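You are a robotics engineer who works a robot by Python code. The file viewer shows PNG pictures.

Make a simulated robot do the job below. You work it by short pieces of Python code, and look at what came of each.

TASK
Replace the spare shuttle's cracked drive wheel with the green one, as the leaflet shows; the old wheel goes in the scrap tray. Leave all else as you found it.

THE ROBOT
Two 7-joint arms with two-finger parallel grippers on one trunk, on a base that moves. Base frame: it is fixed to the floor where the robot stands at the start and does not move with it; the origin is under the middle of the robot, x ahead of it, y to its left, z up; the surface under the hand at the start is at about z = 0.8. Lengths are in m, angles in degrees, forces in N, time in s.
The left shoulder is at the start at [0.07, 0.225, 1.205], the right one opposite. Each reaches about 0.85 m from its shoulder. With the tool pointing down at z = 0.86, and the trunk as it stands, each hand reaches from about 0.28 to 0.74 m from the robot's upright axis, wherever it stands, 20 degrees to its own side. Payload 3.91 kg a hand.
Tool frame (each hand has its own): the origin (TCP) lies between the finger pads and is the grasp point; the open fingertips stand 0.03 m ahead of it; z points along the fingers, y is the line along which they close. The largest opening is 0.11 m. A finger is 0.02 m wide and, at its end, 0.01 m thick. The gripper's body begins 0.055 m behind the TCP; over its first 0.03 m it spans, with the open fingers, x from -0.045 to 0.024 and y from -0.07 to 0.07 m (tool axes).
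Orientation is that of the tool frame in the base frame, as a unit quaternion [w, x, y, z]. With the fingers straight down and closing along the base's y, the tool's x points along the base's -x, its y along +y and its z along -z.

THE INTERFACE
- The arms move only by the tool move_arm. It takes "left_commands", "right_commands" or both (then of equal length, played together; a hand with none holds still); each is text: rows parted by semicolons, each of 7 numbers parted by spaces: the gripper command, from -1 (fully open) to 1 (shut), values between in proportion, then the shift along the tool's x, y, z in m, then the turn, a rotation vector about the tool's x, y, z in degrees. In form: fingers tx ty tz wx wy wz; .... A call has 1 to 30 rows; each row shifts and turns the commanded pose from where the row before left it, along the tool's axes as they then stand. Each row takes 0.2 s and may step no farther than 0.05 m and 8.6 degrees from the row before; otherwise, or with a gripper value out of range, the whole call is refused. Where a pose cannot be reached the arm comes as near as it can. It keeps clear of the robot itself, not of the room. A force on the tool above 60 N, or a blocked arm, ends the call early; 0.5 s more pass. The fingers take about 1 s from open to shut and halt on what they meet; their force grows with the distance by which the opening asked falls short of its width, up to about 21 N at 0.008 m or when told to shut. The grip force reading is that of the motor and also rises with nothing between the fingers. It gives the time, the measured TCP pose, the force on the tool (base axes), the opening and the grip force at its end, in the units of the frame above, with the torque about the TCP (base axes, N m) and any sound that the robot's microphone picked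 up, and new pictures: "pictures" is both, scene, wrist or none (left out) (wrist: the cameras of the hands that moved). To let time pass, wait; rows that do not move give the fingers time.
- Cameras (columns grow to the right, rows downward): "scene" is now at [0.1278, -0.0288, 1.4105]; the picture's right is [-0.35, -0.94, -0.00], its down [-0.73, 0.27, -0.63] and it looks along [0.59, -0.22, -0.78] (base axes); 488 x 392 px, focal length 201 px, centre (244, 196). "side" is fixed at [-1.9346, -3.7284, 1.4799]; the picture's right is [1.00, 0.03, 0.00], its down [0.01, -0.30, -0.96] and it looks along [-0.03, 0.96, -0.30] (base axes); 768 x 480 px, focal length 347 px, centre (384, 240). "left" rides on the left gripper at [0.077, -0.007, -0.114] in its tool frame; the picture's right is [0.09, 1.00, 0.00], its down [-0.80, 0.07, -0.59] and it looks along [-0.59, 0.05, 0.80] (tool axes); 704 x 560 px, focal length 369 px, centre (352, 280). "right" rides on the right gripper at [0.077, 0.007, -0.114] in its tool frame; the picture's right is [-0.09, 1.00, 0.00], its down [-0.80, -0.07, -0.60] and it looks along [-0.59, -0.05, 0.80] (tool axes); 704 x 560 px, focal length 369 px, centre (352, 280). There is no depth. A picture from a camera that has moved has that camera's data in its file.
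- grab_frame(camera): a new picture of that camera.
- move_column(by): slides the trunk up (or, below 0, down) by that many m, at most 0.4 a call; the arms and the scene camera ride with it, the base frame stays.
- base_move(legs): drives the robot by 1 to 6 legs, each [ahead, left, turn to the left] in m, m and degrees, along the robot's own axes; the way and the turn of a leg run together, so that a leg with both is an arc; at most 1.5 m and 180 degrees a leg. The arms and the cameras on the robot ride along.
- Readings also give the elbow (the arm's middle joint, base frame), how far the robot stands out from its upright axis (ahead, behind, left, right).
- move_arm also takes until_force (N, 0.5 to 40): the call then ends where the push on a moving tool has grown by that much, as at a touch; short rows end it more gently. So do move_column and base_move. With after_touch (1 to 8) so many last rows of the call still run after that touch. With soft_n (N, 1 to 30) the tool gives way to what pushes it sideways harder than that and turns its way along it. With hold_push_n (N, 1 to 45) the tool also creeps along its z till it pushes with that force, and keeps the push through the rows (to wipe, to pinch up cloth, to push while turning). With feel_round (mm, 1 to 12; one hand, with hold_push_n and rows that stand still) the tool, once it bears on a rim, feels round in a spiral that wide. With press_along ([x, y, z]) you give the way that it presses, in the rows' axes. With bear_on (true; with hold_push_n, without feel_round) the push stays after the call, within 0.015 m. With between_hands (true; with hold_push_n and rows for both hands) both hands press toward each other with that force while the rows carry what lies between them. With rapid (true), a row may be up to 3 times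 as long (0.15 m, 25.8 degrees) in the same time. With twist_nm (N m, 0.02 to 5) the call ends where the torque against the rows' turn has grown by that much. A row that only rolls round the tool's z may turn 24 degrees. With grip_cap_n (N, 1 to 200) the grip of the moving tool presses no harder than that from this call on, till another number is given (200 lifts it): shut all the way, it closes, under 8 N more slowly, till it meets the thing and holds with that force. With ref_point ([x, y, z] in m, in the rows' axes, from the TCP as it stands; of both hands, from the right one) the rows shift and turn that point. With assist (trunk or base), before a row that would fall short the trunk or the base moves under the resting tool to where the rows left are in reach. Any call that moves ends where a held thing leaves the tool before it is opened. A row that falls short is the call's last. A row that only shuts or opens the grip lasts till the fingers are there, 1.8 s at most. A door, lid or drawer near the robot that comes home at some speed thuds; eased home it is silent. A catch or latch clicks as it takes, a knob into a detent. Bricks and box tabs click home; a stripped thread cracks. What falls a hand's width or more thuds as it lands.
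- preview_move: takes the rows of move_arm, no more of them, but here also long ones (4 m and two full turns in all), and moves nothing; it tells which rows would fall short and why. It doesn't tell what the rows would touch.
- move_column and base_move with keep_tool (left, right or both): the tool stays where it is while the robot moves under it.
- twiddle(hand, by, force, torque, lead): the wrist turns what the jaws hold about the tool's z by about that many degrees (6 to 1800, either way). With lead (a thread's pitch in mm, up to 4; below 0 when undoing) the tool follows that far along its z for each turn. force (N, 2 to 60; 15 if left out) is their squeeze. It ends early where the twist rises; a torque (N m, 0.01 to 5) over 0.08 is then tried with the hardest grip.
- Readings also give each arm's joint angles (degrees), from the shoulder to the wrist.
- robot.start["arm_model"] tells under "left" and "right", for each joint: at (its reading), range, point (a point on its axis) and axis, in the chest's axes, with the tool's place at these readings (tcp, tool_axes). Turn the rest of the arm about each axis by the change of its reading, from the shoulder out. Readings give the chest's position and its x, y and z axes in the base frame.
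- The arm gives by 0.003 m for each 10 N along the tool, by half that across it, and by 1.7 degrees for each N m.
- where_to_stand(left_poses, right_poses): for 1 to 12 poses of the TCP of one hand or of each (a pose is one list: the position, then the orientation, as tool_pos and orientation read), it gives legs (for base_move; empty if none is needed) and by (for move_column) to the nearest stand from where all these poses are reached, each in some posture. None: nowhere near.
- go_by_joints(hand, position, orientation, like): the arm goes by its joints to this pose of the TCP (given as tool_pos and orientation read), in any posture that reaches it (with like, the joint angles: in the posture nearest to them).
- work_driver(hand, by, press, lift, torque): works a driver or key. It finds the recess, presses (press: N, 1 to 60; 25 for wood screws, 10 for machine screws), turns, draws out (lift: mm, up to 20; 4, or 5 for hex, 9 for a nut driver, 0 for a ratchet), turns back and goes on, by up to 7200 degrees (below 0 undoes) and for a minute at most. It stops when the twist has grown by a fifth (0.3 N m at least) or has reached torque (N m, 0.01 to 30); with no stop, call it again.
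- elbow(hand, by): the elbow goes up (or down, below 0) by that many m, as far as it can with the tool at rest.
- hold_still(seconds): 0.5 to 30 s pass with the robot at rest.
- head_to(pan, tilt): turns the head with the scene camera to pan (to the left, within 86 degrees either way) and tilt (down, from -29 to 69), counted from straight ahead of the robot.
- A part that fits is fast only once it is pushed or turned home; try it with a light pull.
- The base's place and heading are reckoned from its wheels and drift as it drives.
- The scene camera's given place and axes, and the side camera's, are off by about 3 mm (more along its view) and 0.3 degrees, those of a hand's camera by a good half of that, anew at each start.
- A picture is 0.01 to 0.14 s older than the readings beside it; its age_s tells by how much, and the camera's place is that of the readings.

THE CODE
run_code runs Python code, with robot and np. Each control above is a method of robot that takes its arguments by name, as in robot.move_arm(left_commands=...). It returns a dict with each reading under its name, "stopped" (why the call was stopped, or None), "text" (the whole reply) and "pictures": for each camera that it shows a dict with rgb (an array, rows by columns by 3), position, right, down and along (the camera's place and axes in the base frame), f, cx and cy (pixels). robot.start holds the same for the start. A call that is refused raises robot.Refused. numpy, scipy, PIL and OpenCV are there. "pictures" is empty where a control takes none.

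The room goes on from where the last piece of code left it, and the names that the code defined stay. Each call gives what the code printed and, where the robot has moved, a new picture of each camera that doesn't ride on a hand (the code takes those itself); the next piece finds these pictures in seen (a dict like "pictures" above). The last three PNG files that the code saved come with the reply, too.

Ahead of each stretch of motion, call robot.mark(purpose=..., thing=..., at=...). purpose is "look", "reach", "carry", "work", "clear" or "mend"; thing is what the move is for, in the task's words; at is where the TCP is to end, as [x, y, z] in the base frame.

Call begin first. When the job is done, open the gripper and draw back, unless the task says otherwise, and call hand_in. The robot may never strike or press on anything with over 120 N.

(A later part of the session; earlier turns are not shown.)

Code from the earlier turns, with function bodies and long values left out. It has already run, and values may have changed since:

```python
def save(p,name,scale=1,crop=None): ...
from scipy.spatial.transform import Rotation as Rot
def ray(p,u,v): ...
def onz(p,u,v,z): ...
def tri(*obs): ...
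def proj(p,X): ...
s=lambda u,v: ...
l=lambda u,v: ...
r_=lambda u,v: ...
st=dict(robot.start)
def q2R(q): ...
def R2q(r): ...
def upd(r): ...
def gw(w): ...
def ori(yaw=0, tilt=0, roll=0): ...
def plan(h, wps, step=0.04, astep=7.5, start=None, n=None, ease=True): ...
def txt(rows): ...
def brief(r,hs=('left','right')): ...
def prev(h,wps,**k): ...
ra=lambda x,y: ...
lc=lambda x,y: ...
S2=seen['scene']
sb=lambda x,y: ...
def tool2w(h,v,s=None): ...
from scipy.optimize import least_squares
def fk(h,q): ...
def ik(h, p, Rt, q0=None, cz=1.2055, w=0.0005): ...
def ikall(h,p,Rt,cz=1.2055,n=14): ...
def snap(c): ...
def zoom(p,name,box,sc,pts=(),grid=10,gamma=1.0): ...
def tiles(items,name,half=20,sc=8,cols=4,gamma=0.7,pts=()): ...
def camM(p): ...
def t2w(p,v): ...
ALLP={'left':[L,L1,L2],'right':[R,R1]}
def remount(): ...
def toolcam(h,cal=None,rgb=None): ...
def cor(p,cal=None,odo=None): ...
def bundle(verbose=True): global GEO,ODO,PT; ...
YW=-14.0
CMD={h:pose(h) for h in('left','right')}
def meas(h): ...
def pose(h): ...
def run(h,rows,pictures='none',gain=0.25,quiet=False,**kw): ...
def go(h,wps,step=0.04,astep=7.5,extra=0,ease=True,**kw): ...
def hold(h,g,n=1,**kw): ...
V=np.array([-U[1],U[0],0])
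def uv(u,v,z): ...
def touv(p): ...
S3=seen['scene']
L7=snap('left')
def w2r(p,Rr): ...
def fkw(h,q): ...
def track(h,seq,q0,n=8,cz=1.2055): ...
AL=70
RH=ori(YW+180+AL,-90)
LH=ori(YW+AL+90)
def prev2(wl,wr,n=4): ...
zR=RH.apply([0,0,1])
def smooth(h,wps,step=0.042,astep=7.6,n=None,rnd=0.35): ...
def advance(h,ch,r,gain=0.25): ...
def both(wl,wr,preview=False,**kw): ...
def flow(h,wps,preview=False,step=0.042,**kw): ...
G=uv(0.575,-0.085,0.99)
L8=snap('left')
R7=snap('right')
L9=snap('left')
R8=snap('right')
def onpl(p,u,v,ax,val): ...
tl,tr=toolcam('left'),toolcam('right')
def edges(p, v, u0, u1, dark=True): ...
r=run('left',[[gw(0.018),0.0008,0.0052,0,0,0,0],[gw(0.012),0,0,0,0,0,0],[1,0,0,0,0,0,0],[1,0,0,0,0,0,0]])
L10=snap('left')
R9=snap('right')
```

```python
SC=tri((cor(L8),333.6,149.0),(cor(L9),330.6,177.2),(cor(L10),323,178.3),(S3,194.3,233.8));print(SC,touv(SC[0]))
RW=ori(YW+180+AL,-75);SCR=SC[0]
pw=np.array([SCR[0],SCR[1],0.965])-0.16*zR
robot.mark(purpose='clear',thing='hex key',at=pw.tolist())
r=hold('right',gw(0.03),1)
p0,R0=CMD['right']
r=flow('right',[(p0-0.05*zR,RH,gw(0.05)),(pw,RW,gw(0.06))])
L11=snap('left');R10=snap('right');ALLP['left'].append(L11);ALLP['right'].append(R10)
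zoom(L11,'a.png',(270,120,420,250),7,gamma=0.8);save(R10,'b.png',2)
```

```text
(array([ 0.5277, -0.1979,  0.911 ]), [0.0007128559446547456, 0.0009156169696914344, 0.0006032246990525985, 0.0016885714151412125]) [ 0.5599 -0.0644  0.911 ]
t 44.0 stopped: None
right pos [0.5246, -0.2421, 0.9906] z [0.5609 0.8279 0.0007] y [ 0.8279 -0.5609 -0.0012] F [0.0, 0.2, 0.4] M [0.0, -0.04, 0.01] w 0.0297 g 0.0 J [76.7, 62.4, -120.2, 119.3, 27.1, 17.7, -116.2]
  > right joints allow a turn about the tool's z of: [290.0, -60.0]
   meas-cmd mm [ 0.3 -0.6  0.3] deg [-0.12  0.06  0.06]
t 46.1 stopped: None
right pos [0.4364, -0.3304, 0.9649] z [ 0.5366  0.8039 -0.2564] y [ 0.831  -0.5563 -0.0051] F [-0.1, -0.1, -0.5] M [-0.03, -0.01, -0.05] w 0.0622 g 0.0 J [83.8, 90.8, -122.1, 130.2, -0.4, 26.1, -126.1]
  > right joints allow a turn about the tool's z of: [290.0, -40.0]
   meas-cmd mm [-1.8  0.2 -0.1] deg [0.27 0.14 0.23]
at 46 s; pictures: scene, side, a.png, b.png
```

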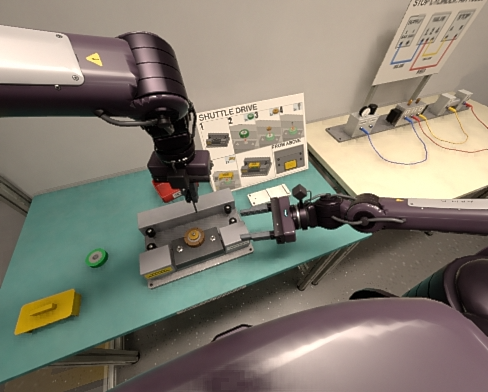

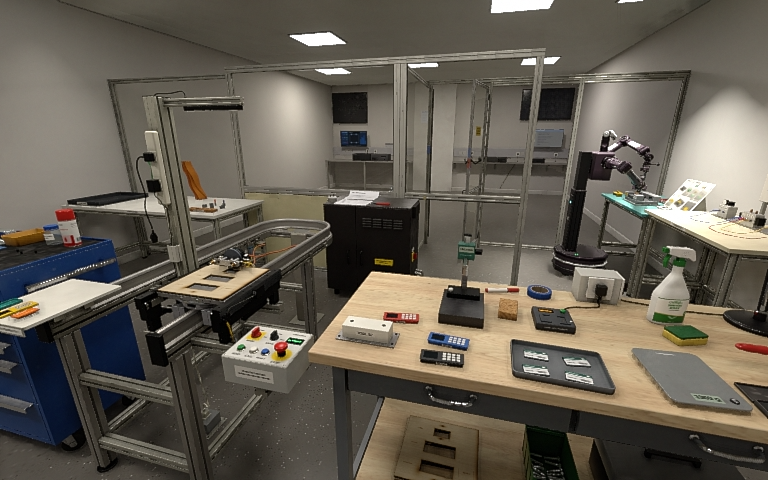

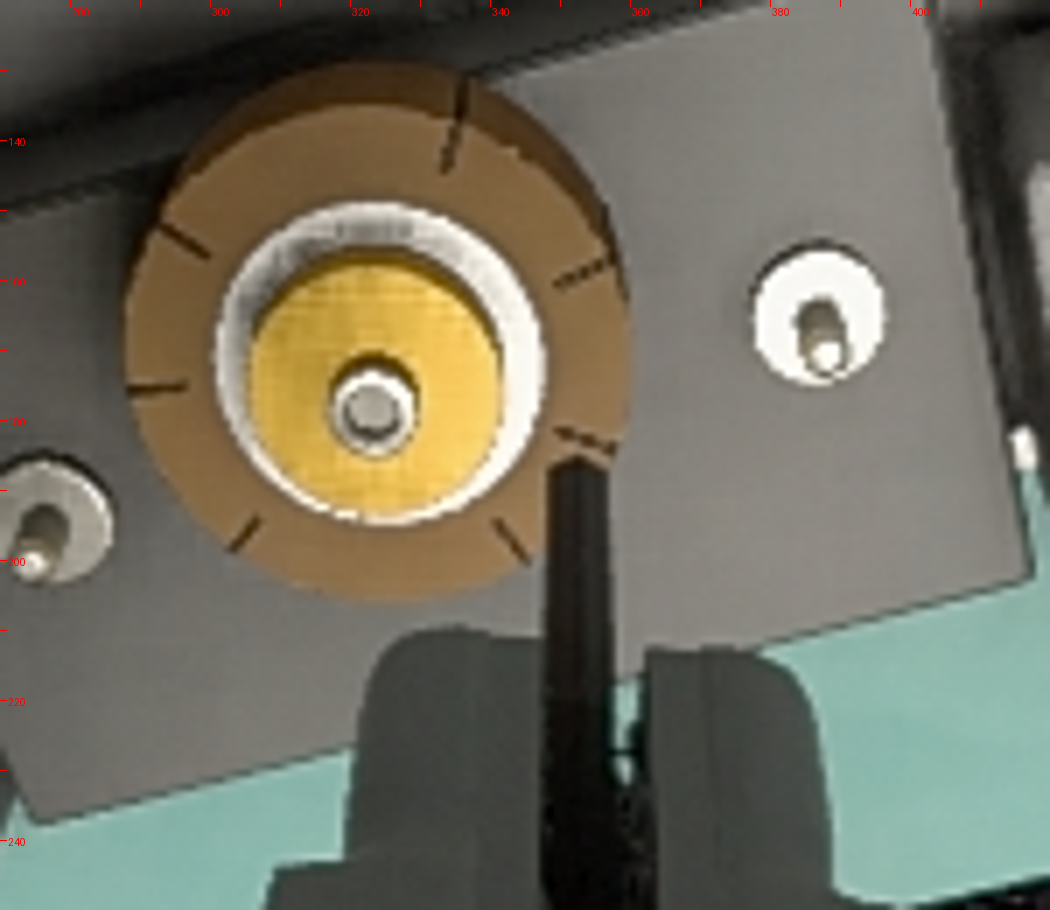

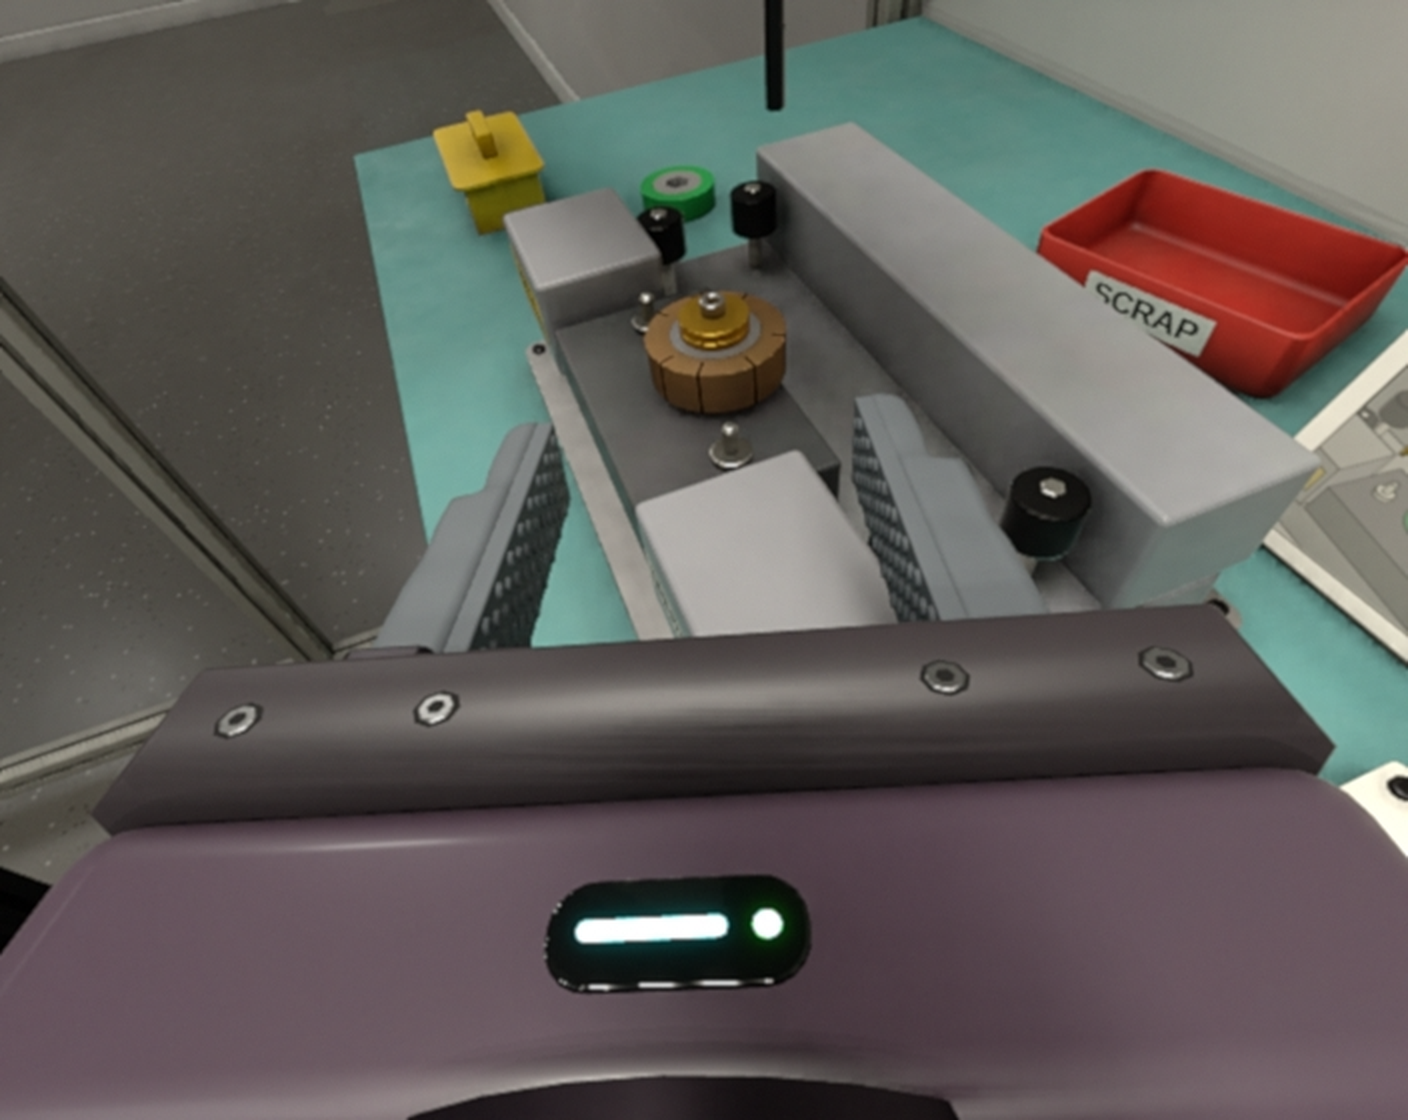

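```python
cl,cr=cor(L11),cor(R10)
tip=tri((cl,352.3,189.6),(cr,387.3,53.0));sc=tri((cl,323,178.6),(cr,355.8,149.5));print(tip,sc)
pl,Rl=meas('left');print('tip in tool',Rl.inv().apply(tip[0]-pl),'screw in tool',Rl.inv().apply(sc[0]-pl),onpl(tl,352.3,189.6,0,-0.001))
d=sc[0]-tip[0]+[0,0,0.012];print(d)
p0,R0=CMD['left']
robot.mark(purpose='carry',thing='hex key',at=(p0+d).tolist())
r=flow('left',[(p0+d*[1,1,0.6],R0),(p0+d,R0)],step=0.025)
L12=snap('left');R11=snap('right');ALLP['left'].append(L12);ALLP['right'].append(R11)
zoom(L12,'a.png',(310,135,395,225),10,gamma=0.8);zoom(R11,'b.png',(310,100,405,210),9,gamma=0.8)
```

```text
(array([ 0.5363, -0.2265,  0.983 ]), [0.0001521127385280628, 0.00015211273852801545]) (array([ 0.5278, -0.1977,  0.9121]), [0.00018302003604354406, 0.00018302003604350785])
tip in tool [-0.0015  0.0003  0.0784] screw in tool [-0.0247 -0.0193  0.1492] [-0.001   0.0001  0.0794]
[-0.0085  0.0288 -0.0589]
t 47.5 stopped: None
left pos [0.5284, -0.197, 1.0032] z [-0.0037 -0.0052 -1.    ] y [-0.5587 -0.8293  0.0063] F [-0.6, 0.7, -0.4] M [-0.03, -0.01, -0.03] w 0.0047 g 20.3 J [126.9, 11.2, -119.9, 105.8, -58.8, 28.9, -16.5]
  > left joints allow a turn about the tool's z of: [170.0, -190.0]
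   meas-cmd mm [0.9 0.8 2.1] deg [-0.33 -0.03  0.01]
at 47 s; pictures: scene, side, a.png, b.png
```

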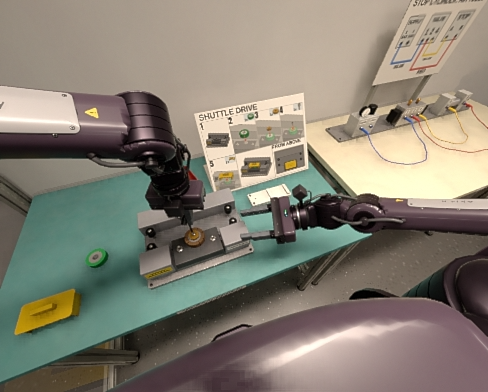

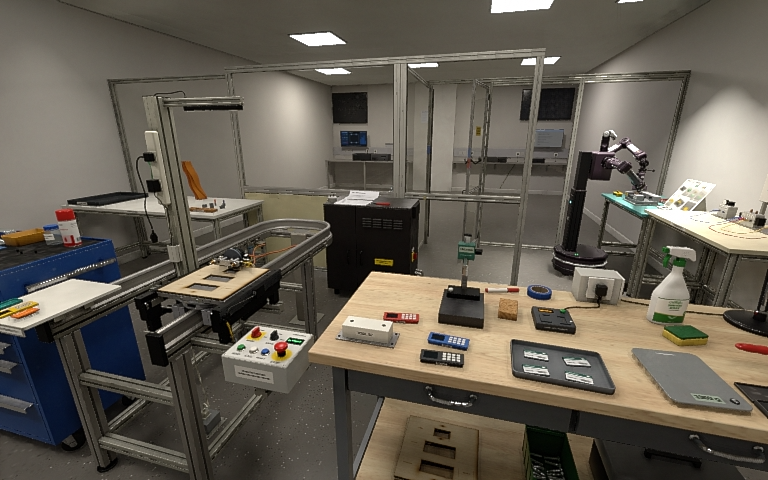

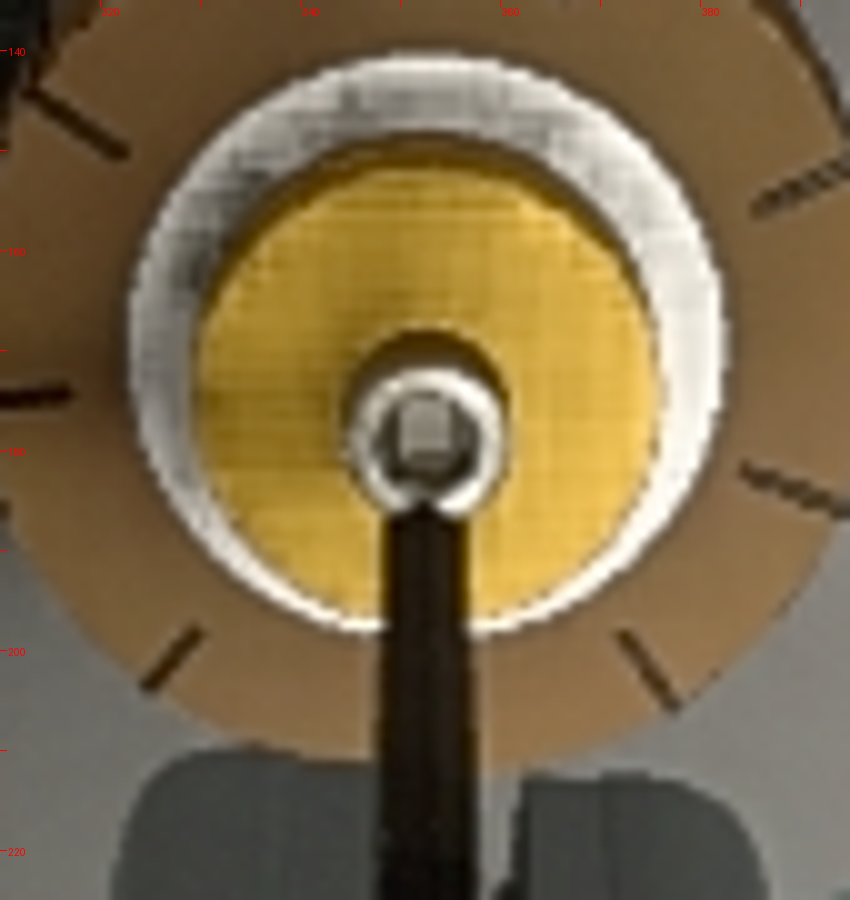

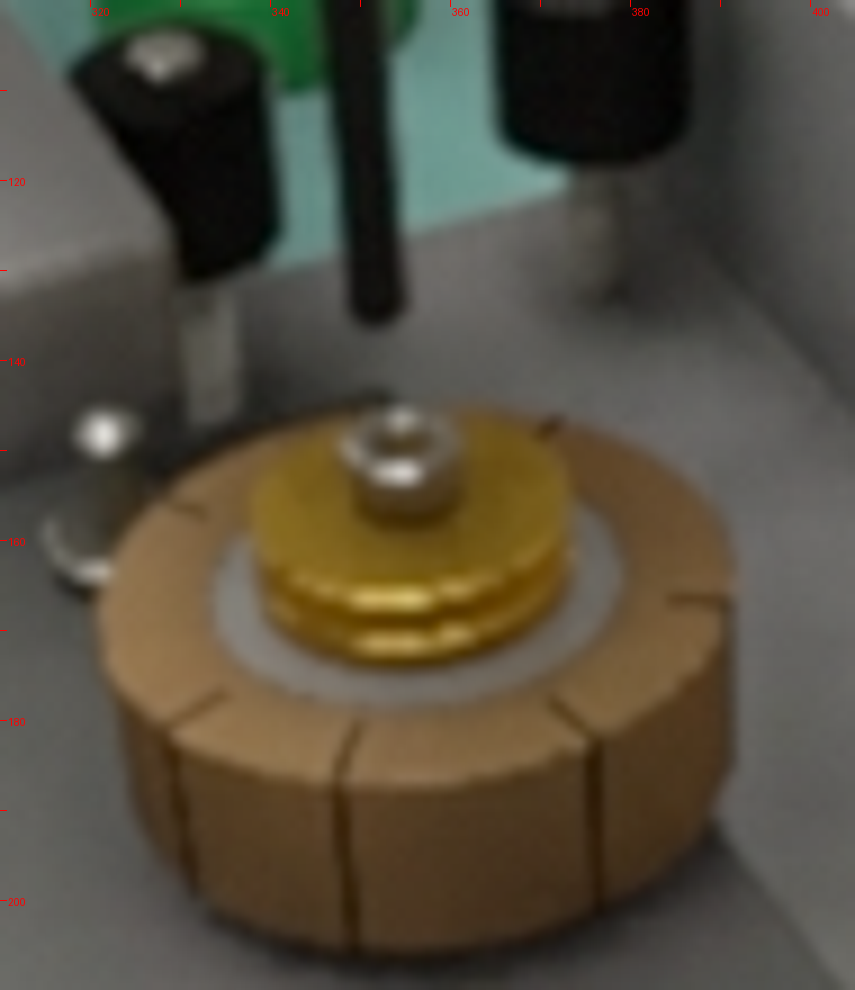

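```python
cl,cr=cor(L12),cor(R11)
tip=tri((cl,352.4,189.6),(cr,351.9,134.0));sc=tri((cl,352.5,179.3),(cr,354.5,149.3));print(tip,sc)
d=sc[0]-tip[0]+[0,0,0.006];print(d)
SCR=sc[0]
p0,R0=CMD['left']
robot.mark(purpose='work',thing='wheel screw',at=(p0+d-[0,0,0.009]).tolist())
r=go('left',[(p0+d,R0)],step=0.004,ease=False)
DRV0=CMD['left']
r=upd(robot.work_driver(hand='left',by=-360,press=10,lift=5));brief(r,('left',));CMD['left']=meas('left')
L13=snap('left');R12=snap('right')
zoom(L13,'a.png',(280,110,430,260),6,gamma=0.8);zoom(R12,'b.png',(310,70,405,210),7,gamma=0.8)
```

```text
(array([ 0.5263, -0.1968,  0.9247]), [1.0292485918919814e-05, 1.0292485918778472e-05]) (array([ 0.5271, -0.1974,  0.9122]), [6.229236011496331e-05, 6.229236011487758e-05])
[ 0.0008 -0.0006 -0.0065]
t 48.2 stopped: None
left pos [0.529, -0.1969, 0.9946] z [-0.0037 -0.0052 -1.    ] y [-0.5587 -0.8293  0.0063] F [0.4, -0.3, 0.0] M [-0.03, 0.0, 0.03] w 0.0047 g 20.6 J [126.0, 10.9, -120.4, 105.5, -58.4, 28.1, -16.6]
  > left joints allow a turn about the tool's z of: [170.0, -190.0]
   meas-cmd mm [ 0.5  1.3 -0.6] deg [-0.25 -0.03  0.01]
t 96.6 stopped: None
left pos [0.5274, -0.196, 0.9926] z [ 0.0022 -0.014  -0.9999] y [-0.9537 -0.3007  0.0022] F [0.0, -0.9, -1.1] M [0.03, 0.03, 0.0] w 0.0047 g 21.1 J [125.0, 11.9, -119.4, 106.3, -59.1, 26.4, -55.2]
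  > turned: -359.0
at 97 s; pictures: scene, side, a.png, b.png
```

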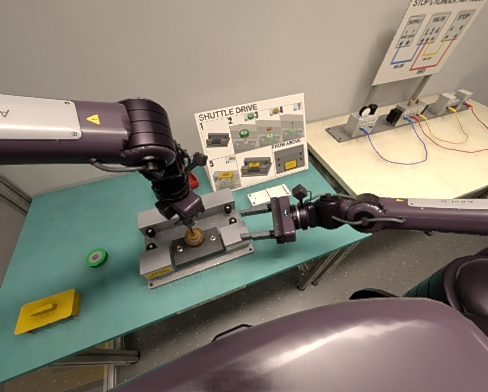

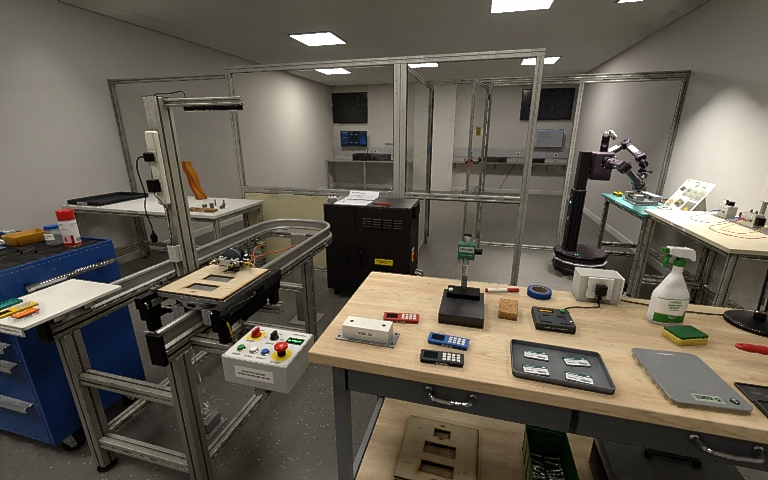

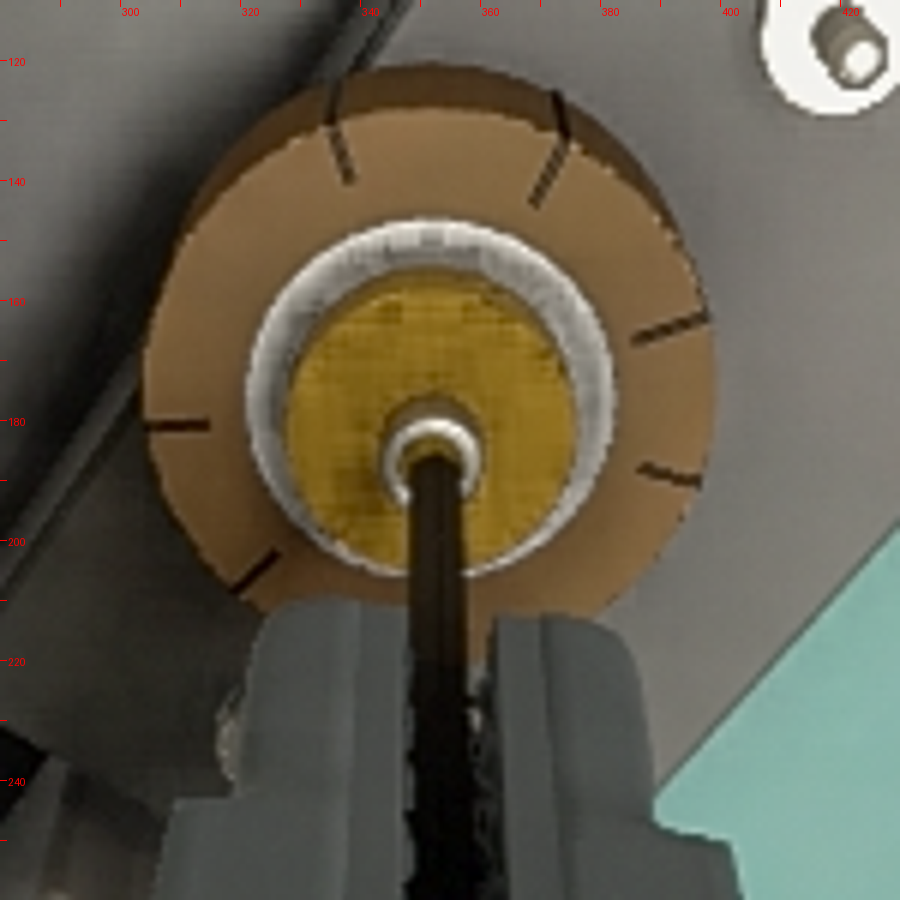

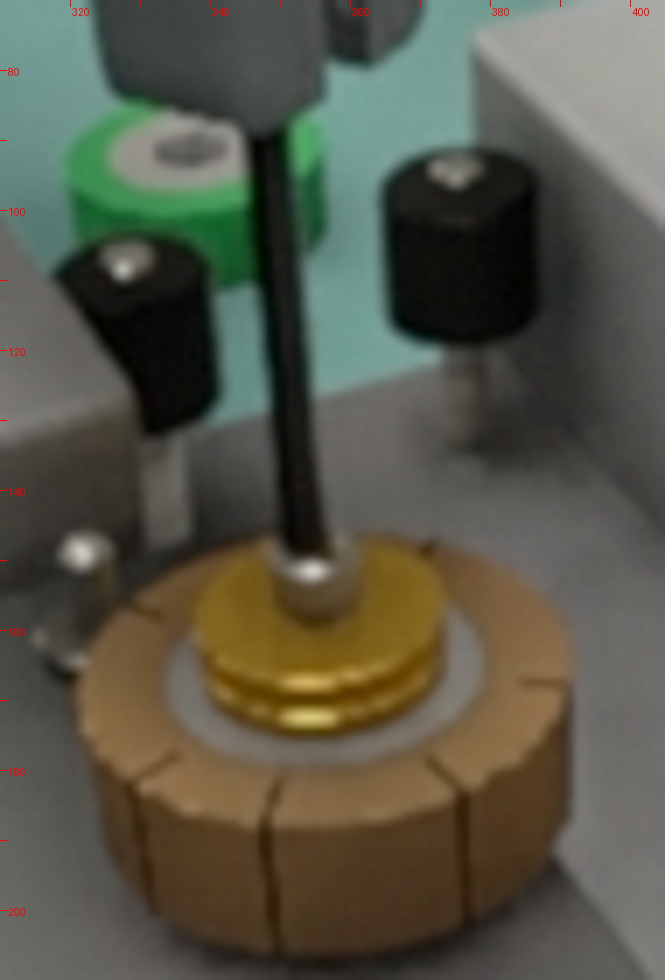

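```python
GW=tri((cor(L7),736/1.5,418/1.5),(cor(L8),100/2,244/2),(cor(R12),337,91.3));print(GW,touv(GW[0]))
GW=GW[0]
print('fence foot',touv(onz(S2,148,305,0)),touv(onz(S2,135,380,0)))
B0=np.array([*st['robot x, y, heading'][:2],0]);H0=st['robot x, y, heading'][2];print(B0,H0,st['chest position'])
TRAY=np.array([0.82,-0.235,0.85])
for th in(22,28):
    Z=Rot.from_euler('z',-(H0+th),degrees=True);print('--',th)
    for nm,p,o in[('screw',[*SCR[:2],0.93],ori(YW+270)),('screwhi',[*SCR[:2],1.03],ori(YW+270)),('green',[*GW[:2],0.835],ori(YW+270)),('greenhi',[*GW[:2],0.98],ori(YW+270)),('hole',[*PT['hole'][:2],0.85],ori(YW+270)),('hole2',[*PT['hole'][:2],0.85],ori(YW+180)),
        ('tray',TRAY,ori(YW+270)),('tray15',TRAY,Rot.from_rotvec(-V*np.radians(15))*ori(YW+270)),('trayhi',TRAY+[-0.03,0,0.12],Rot.from_rotvec(-V*np.radians(15))*ori(YW+270))]:
        pr=Z.apply(np.array(p)-B0);q,e,mg,el=ik('right',pr,Z*o,[110,20,-120,90,-65,20,-90]);print(nm,pr.round(3),q.round(0),round(e,3),round(mg))
```

```text
(array([0.6794, 0.0767, 0.8166]), [0.0006967765074328988, 0.000566059329191401, 0.000627442052086928]) [0.6407 0.2388 0.8166]
fence foot [0.4598 0.5734 0.    ] [0.1098 0.5742 0.    ]
[ 0.1112 -0.1012  0.    ] -13.9 [0.1121, -0.1047, 1.2062]
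-- 22
screw [ 0.398 -0.154  0.93 ] [ 115.   39. -122.  121.  -67.    9.  -80.] 0.0 17
screwhi [ 0.398 -0.154  1.03 ] [ 134.   39. -123.  123.  -69.   26.  -79.] 0.0 15
green [0.588 0.096 0.835] [  91.  -23. -140.   37.  -51.   39.  -83.] 0.144 0
greenhi [0.588 0.096 0.98 ] [ 113.  -23. -142.   47.  -48.   55.  -76.] 0.061 0
hole [ 0.422 -0.423  0.85 ] [  93.   76. -112.   98.  -72.   -1. -136.] 0.0 12
hole2 [ 0.422 -0.423  0.85 ] [  92.   76. -110.   98.  -72.   -2.  -46.] 0.0 12
tray [ 0.683 -0.232  0.85 ] [  85.    1. -147.   18.  -57.   50. -122.] 0.048 0
tray15 [ 0.683 -0.232  0.85 ] [  87.   18. -112.   45.  -63.    2. -127.] 0.0 21
trayhi [ 0.653 -0.228  0.97 ] [ 108.   25. -121.   67.  -68.   11. -115.] 0.0 16
-- 28
screw [ 0.38  -0.195  0.93 ] [ 116.   49. -124.  126.  -70.    7.  -79.] 0.0 14
screwhi [ 0.38  -0.195  1.03 ] [ 138.   47. -126.  128.  -72.   25.  -77.] 0.0 12
green [0.594 0.034 0.835] [  88.  -18. -132.   31.  -63.   33.  -94.] 0.001 5
greenhi [0.594 0.034 0.98 ] [ 109.  -14. -132.   47.  -67.   45.  -88.] 0.0 9
hole [ 0.375 -0.465  0.85 ] [  77.   87.  -94.  101.  -73.   -4. -138.] 0.0 11
hole2 [ 0.375 -0.465  0.85 ] [ 75.  87. -92. 101. -74.  -4. -48.] 0.0 10
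tray [ 0.655 -0.302  0.85 ] [  88.   14. -133.   28.  -65.   36. -129.] 0.0 14
tray15 [ 0.655 -0.302  0.85 ] [  88.   31. -110.   56.  -63.   -2. -124.] 0.0 21
trayhi [ 0.626 -0.295  0.97 ] [ 110.   36. -122.   74.  -69.    7. -114.] 0.0 15
at 97 s; pictures: none, as the robot has not moved
```

```python
TH=31.0;SH=np.array([0.01,0.02,0])
Z=Rot.from_euler('z',-(H0+TH),degrees=True)
for nm,p,o in[('screw',[*SCR[:2],0.93],ori(YW+270)),('screwhi',[*SCR[:2],1.0],ori(YW+270)),('green',[*GW[:2],0.835],ori(YW+270)),('hole',[*PT['hole'][:2],0.85],ori(YW+240)),('holehi',[*PT['hole'][:2],0.97],ori(YW+240)),('tray',TRAY,ori(YW+270))]:
    pr=Z.apply(np.array(p)-B0)-SH;q,e,mg,el=ik('right',pr,Z*o,[110,20,-120,90,-65,20,-90]);print(nm,pr.round(3),q.round(0),round(e,3),round(mg))
Z0=Rot.from_euler('z',H0,degrees=True)
pr=B0+Z0.apply(Z.apply(np.array([*SCR[:2],1.0])-B0)-SH);Rr=ori(YW+270-TH)
p0,R0=CMD['left'];LPARK=B0+Z0.apply([0.45,0.23,1.06]);RLP=ori(YW+180)
print(np.degrees((R0.inv()*RLP).as_rotvec()))
RLP=R0
wl=[(p0+[0,0,0.04],R0),(LPARK,RLP)];wr=[(CMD['right'][0]+[0,0,0.02]-0.01*zR,RW),(pr,Rr,gw(0.03))]
t=both(wl,wr,preview=True)
```

```text
screw [ 0.359 -0.234  0.93 ] [ 118.   59. -125.  130.  -73.    4.  -82.] 0.0 11
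screwhi [ 0.359 -0.234  1.   ] [ 136.   58. -129.  133.  -76.   18.  -80.] 0.0 8
green [ 0.585 -0.017  0.835] [  89.   -4. -119.   47.  -67.   19.  -94.] 0.0 17
hole [ 0.34  -0.504  0.85 ] [   6.   98.  -32.  103.  -63.    3. -108.] 0.001 21
holehi [ 0.34  -0.504  0.97 ] [   4.  123.  -27.  111.  -57.   23. -100.] 0.0 24
tray [ 0.628 -0.356  0.85 ] [  90.   26. -125.   39.  -67.   26. -131.] 0.0 17
[  0.5215  -0.6675 -58.5005]
13 every row is in reach
at 97 s; pictures: scene, side
```

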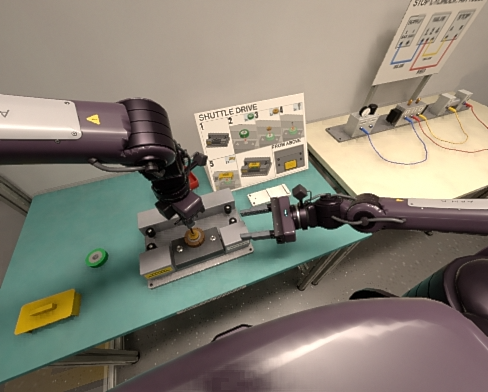

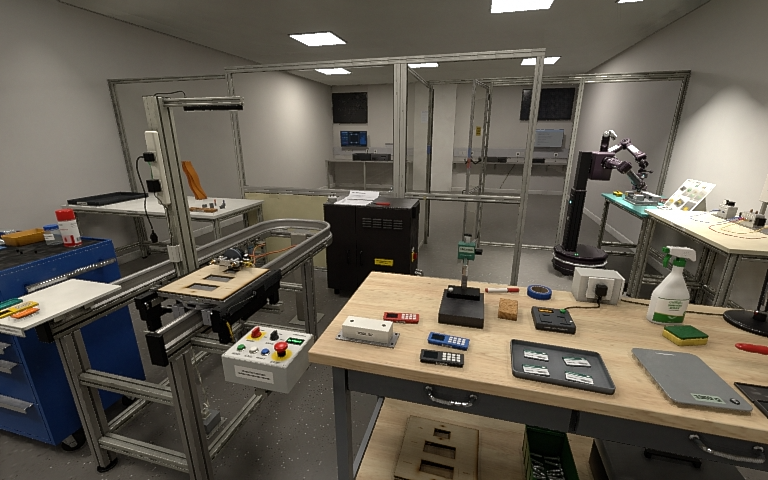

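```python
TH=22.0;SH=np.array([0.015,0.08,0])
Z=Rot.from_euler('z',-(H0+TH),degrees=True)
for nm,p,o in[('screw',[*SCR[:2],0.93],ori(YW+270)),('green',[*GW[:2],0.835],ori(YW+270)),('hole',[*PT['hole'][:2],0.85],ori(YW+270)),('holehi',[*PT['hole'][:2],0.95],ori(YW+270)),('tray',TRAY,ori(YW+270))]:
    pr=Z.apply(np.array(p)-B0)-SH;q,e,mg,el=ik('right',pr,Z*o,[110,20,-120,90,-65,20,-90]);print(nm,pr.round(3),q.round(0),round(e,3),round(mg))
pr=B0+Z0.apply(Z.apply(np.array([*SCR[:2],0.995])-B0)-SH);Rr=ori(YW+270-TH)
p0,R0=CMD['left'];LPARK=B0+Z0.apply([0.42,0.24,1.06])
wl=[(p0+[0,0,0.04],R0),(LPARK,R0)];wr=[(CMD['right'][0]+[0,0,0.02]-0.01*zR,RW),(pr,Rr,gw(0.03))]
t=both(wl,wr,preview=True)
if 'every row' in t:
    robot.mark(purpose='reach',thing='wheel screw',at=[SCR[0],SCR[1],0.938])
    r=both(wl,wr)
    r=upd(robot.base_move(legs=[[0.0,0.082,TH]]));brief(r);print(st['robot x, y, heading'])
    CMD={h:meas(h) for h in('left','right')}
    R13=snap('right');L14=snap('left');ALLP['right'].append(R13);save(R13,'a.png',2)
```

```text
screw [ 0.383 -0.234  0.93 ] [ 117.   57. -125.  125.  -72.    6.  -93.] 0.0 12
green [0.573 0.016 0.835] [  89.   -8. -119.   46.  -67.   19. -100.] 0.0 15
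hole [ 0.407 -0.503  0.85 ] [  90.   82. -107.   89.  -72.    0. -151.] 0.0 12
holehi [ 0.407 -0.503  0.95 ] [ 140.   81. -145.   93.  -84.    7. -149.] 0.001 0
tray [ 0.668 -0.312  0.85 ] [  87.   10. -147.   23.  -56.   49. -128.] 0.001 0
13 every row is in reach
   left meas-cmd mm [ 0.3 -0.4  0. ] deg [-0.09  0.07 -0.  ]
   right meas-cmd mm [-1.1  2.  -0.2] deg [0.15 0.21 0.25]
t 100.3 stopped: None
left pos [0.5769, 0.0305, 1.06] z [ 0.001  -0.0156 -0.9999] y [-0.9537 -0.3007  0.0038] F [0.4, -0.2, -1.2] M [0.01, -0.01, 0.01] w 0.0047 g 21.5 J [147.0, 47.9, -136.8, 119.2, -72.1, 30.3, -87.1]
right pos [0.4259, -0.4182, 0.9948] z [-0.      0.0045 -1.    ] y [ 0.8064 -0.5914 -0.0027] F [0.0, -0.3, -0.8] M [-0.03, 0.03, 0.02] w 0.0306 g 0.1 J [118.4, 58.5, -111.6, 126.4, -83.6, 13.3, -92.1]
  > left joints allow a turn about the tool's z of: [80.0, -260.0]
  > right joints allow a turn about the tool's z of: [260.0, -80.0]
t 106.1 stopped: stopped in leg 1: the robot was blocked (the scanner: something stands in an arm's way); the commanded pose is now the measured one
left pos [0.5107, 0.2539, 1.0609] z [ 0.0081 -0.0152 -0.9999] y [-0.7984 -0.6021  0.0027] F [0.4, -0.7, 0.1] M [0.02, -0.02, 0.01] w 0.0047 g 21.0 J [147.0, 47.9, -136.8, 119.2, -72.1, 30.3, -87.1]
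right pos [0.5194, -0.2217, 0.9943] z [ 0.0004  0.0028 -1.    ] y [ 0.9584 -0.2854 -0.0004] F [0.0, -0.7, -0.2] M [0.02, 0.03, 0.0] w 0.0306 g 0.0 J [118.4, 58.5, -111.6, 126.4, -83.6, 13.3, -92.1]
  > stops so far: 1
  > stopped in leg 1: the robot was blocked (the scanner: something stands in an arm's way); the commanded pose is now the measured one
[0.1127, -0.028, 5.5]
at 106 s; pictures: scene, side, a.png
```

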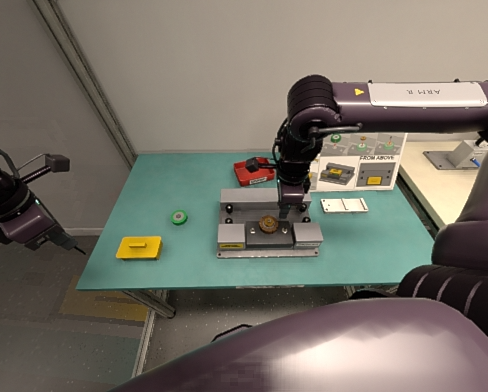

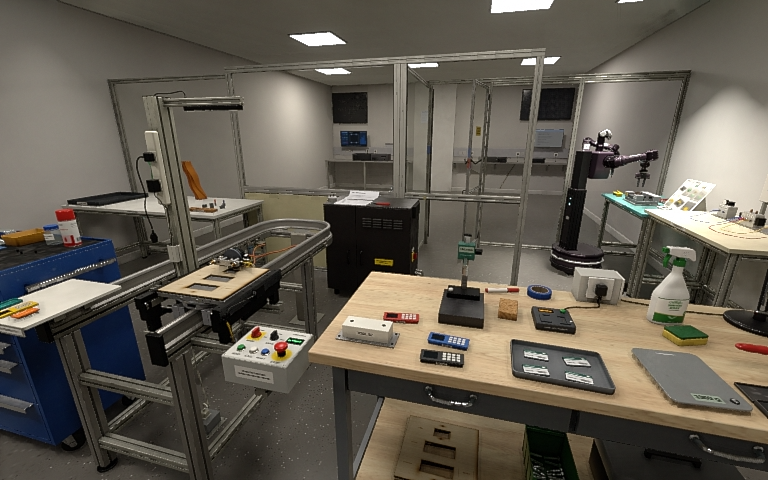

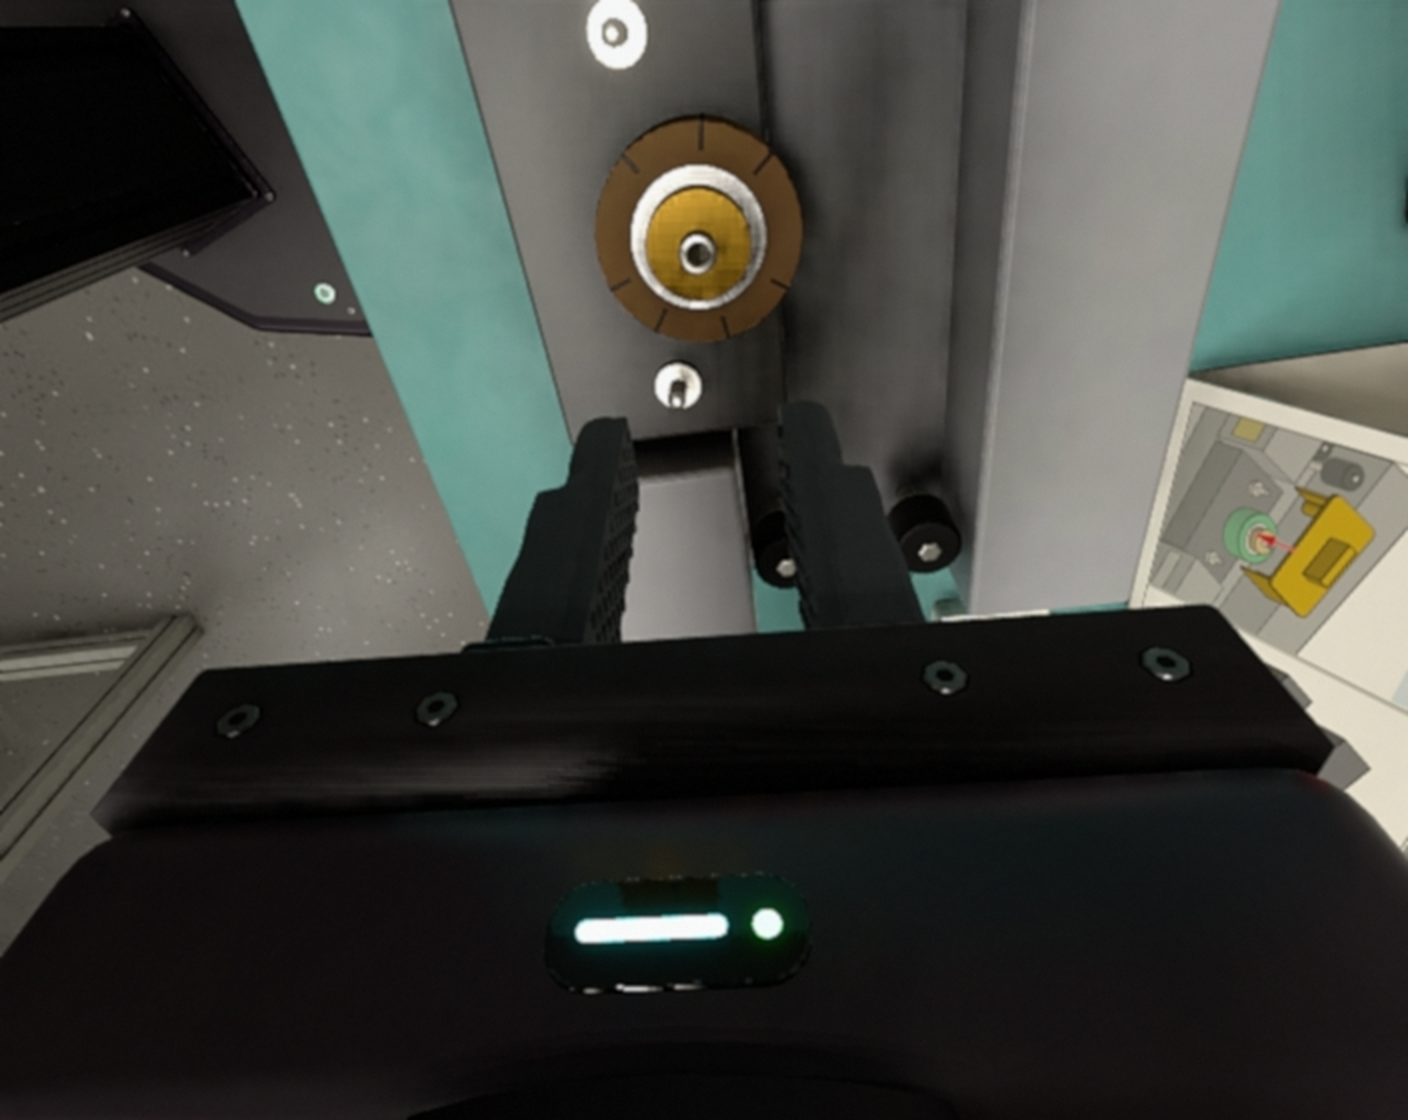

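```python
print(st['left_elbow'],st['right_elbow'],st['stands out'],st['chest position'])
print([a.round(3) for a in fkw('left',st['left_joint angles'])[2]])
S4=seen['scene'];print('rail',onz(S4,150,315,0),onz(S4,135,380,0),onz(S4,152,312,0.05))
RS=ori(YW+270);T15=Rot.from_rotvec(-V*np.radians(15))
prev('right',[([*SCR[:2],0.94],RS),([*SCR[:2],0.97],RS),([*PT['hole'][:2],0.95],ori(YW+240)),([*PT['hole'][:2],0.85],None),([*PT['hole'][:2],0.95],None),([*SCR[:2],0.97],RS),([*SCR[:2],0.91],RS),([*SCR[:2],0.97],RS),
  (TRAY+[-0.03,0,0.12],T15*RS),(TRAY,T15*RS),(TRAY+[-0.03,0,0.12],T15*RS),([*GW[:2],0.95],RS),([*GW[:2],0.833],RS),([*GW[:2],0.97],RS),([*SCR[:2],0.97],RS)])
zoom(S4,'a.png',(0,0,244,392),3,gamma=0.6,grid=20)
```

```text
[0.2705, 0.4249, 1.3753] [0.3818, -0.4767, 1.2843] [0.492, 0.265, 0.517, 0.542] [0.1182, -0.0289, 1.2078]
[array([0.168, 0.133, 1.208]), array([0.162, 0.203, 1.208]), array([0.188, 0.273, 1.258]), array([0.268, 0.428, 1.377]), array([0.472, 0.237, 1.316]), array([0.504, 0.257, 1.252]), array([0.505, 0.256, 1.197])]
rail [ 0.5952  0.4555 -0.    ] [0.309  0.5225 0.    ] [0.5959 0.4267 0.05  ]
every row is in reach
at 106 s; pictures: scene, side, a.png
```

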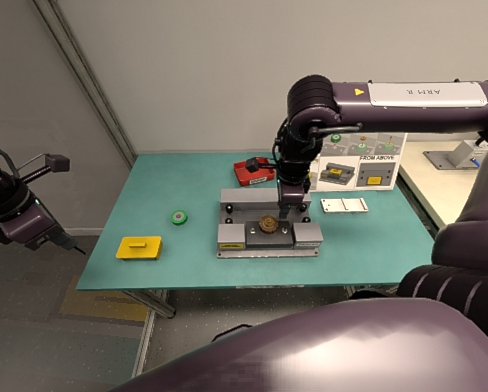

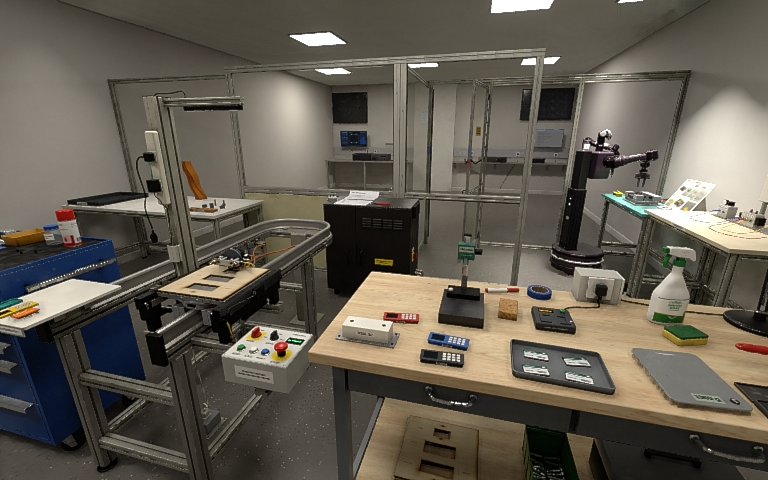

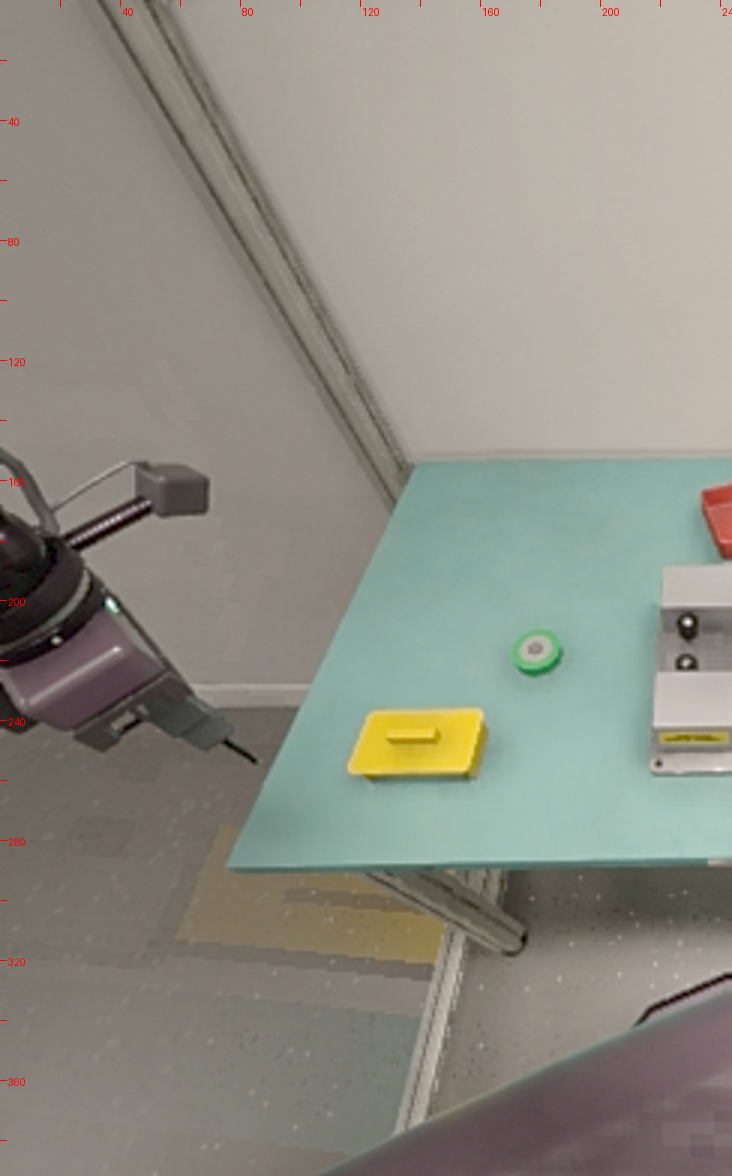

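```python
import cv2
def circfit(cam,z,c0,r0,sign=0,span=0.0025,angs=None,ch=None,n=72,show=False):
    # fit a level circle at height z (world or tool cam) to the picture's edges
    img=np.asarray(cam['rgb'],np.float32);c=np.array(c0[:2],float);r=r0
    from scipy.ndimage import map_coordinates,gaussian_filter
    im=np.stack([gaussian_filter(img[...,k],0.6) for k in range(3)],-1)
    A=np.radians(angs if angs is not None else np.arange(n)*360/n)
    for it in range(3):
        pts=[];sp=span if it==0 else span*0.6
        for a in A:
            rs=r+np.linspace(-sp,sp,41);X=np.c_[c[0]+rs*np.cos(a),c[1]+rs*np.sin(a),np.full(41,z)]
            d=X-cam['position'];zz=d@cam['along'];u=cam['cx']+cam['f']*(d@cam['right'])/zz;v=cam['cy']+cam['f']*(d@cam['down'])/zz
            pr=np.stack([map_coordinates(im[...,k],[v-.5,u-.5],order=1) for k in range(3)],-1)
            g=np.gradient(pr,axis=0);g=np.linalg.norm(g,axis=1) if ch is None else g@np.array(ch,float)
            i=int(np.argmax(g))
            if 1<i<39:
                w=np.clip(g-0.6*g[i],0,None)*(np.abs(np.arange(41)-i)<8);rr=(w*rs).sum()/max(w.sum(),1e-9);pts.append([c[0]+rr*np.cos(a),c[1]+rr*np.sin(a)])
        pts=np.array(pts);s_=least_squares(lambda x:np.hypot(*(pts-x[:2]).T)-x[2],[*c,r],loss='cauchy',f_scale=0.0002,x_scale=1e-3);c=s_.x[:2];r=s_.x[2]
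    return np.array([*c,z]),r,float(np.median(np.abs(s_.fun)))
cl,cr=cor(L12),cor(R11)
for nm,a,b in[('head',(352.5,179.3),(354.5,149.3)),('washer top',(352.6,175.0),(355.5,156.3)),('hub top',(352.7,169.0),(356.2,165.8))]: print(nm,tri((cl,*a),(cr,*b)))
cl=cor(L11)
print('hub',circfit(cl,0.8985,SCR,0.0175),'wheel',circfit(cl,0.8985,SCR,0.0275,angs=np.arange(60,270,5)),'washer',circfit(cl,0.9055,SCR,0.0135,span=0.0015))
c=cor(R13);hs=onz(c,348.8,126.6,0.913);print('screw',hs,'hub',circfit(c,0.8985,hs,0.0175))
robot.mark(purpose='reach',thing='wheel screw',at=[hs[0],hs[1],0.938])
r=flow('right',[([hs[0],hs[1],0.97],RS,gw(0.024)),([hs[0],hs[1],0.953],RS,gw(0.024))],step=0.02)
R14=snap('right');ALLP['right'].append(R14);zoom(R14,'a.png',(280,130,430,290),6,gamma=0.8)
```

```text
head (array([ 0.5271, -0.1974,  0.9122]), [6.229236011496331e-05, 6.229236011487758e-05])
washer top (array([ 0.5273, -0.1976,  0.9063]), [6.842963668090131e-05, 6.842963668091576e-05])
hub top (array([ 0.5274, -0.1978,  0.8977]), [0.00038603591742680636, 0.00038603591742675285])
hub (array([ 0.5273, -0.1977,  0.8985]), np.float64(0.01801691291522198), 7.849024137096886e-05) wheel (array([ 0.5275, -0.1979,  0.8985]), np.float64(0.02780801245056727), 0.00015235700160320768) washer (array([ 0.5267, -0.1971,  0.9055]), np.float64(0.014203138724297905), 0.00016828647195702914)
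screw [ 0.5277 -0.1952  0.913 ] hub (array([ 0.5276, -0.1955,  0.8985]), np.float64(0.01815430380227015), 2.5417014255431705e-05)
t 108.1 stopped: None
right pos [0.5267, -0.1965, 0.9528] z [-0.0019 -0.004  -1.    ] y [ 0.9711 -0.2387 -0.0009] F [-0.1, 0.6, 0.2] M [0.01, -0.02, 0.03] w 0.0247 g 0.1 J [119.0, 49.9, -122.0, 123.8, -72.5, 10.0, -90.5]
  > right joints allow a turn about the tool's z of: [260.0, -80.0]
  > stops so far: 1
   meas-cmd mm [-1.  -1.3 -0.2] deg [ 0.05 -0.25 -0.19]
at 108 s; pictures: scene, side, a.png
```

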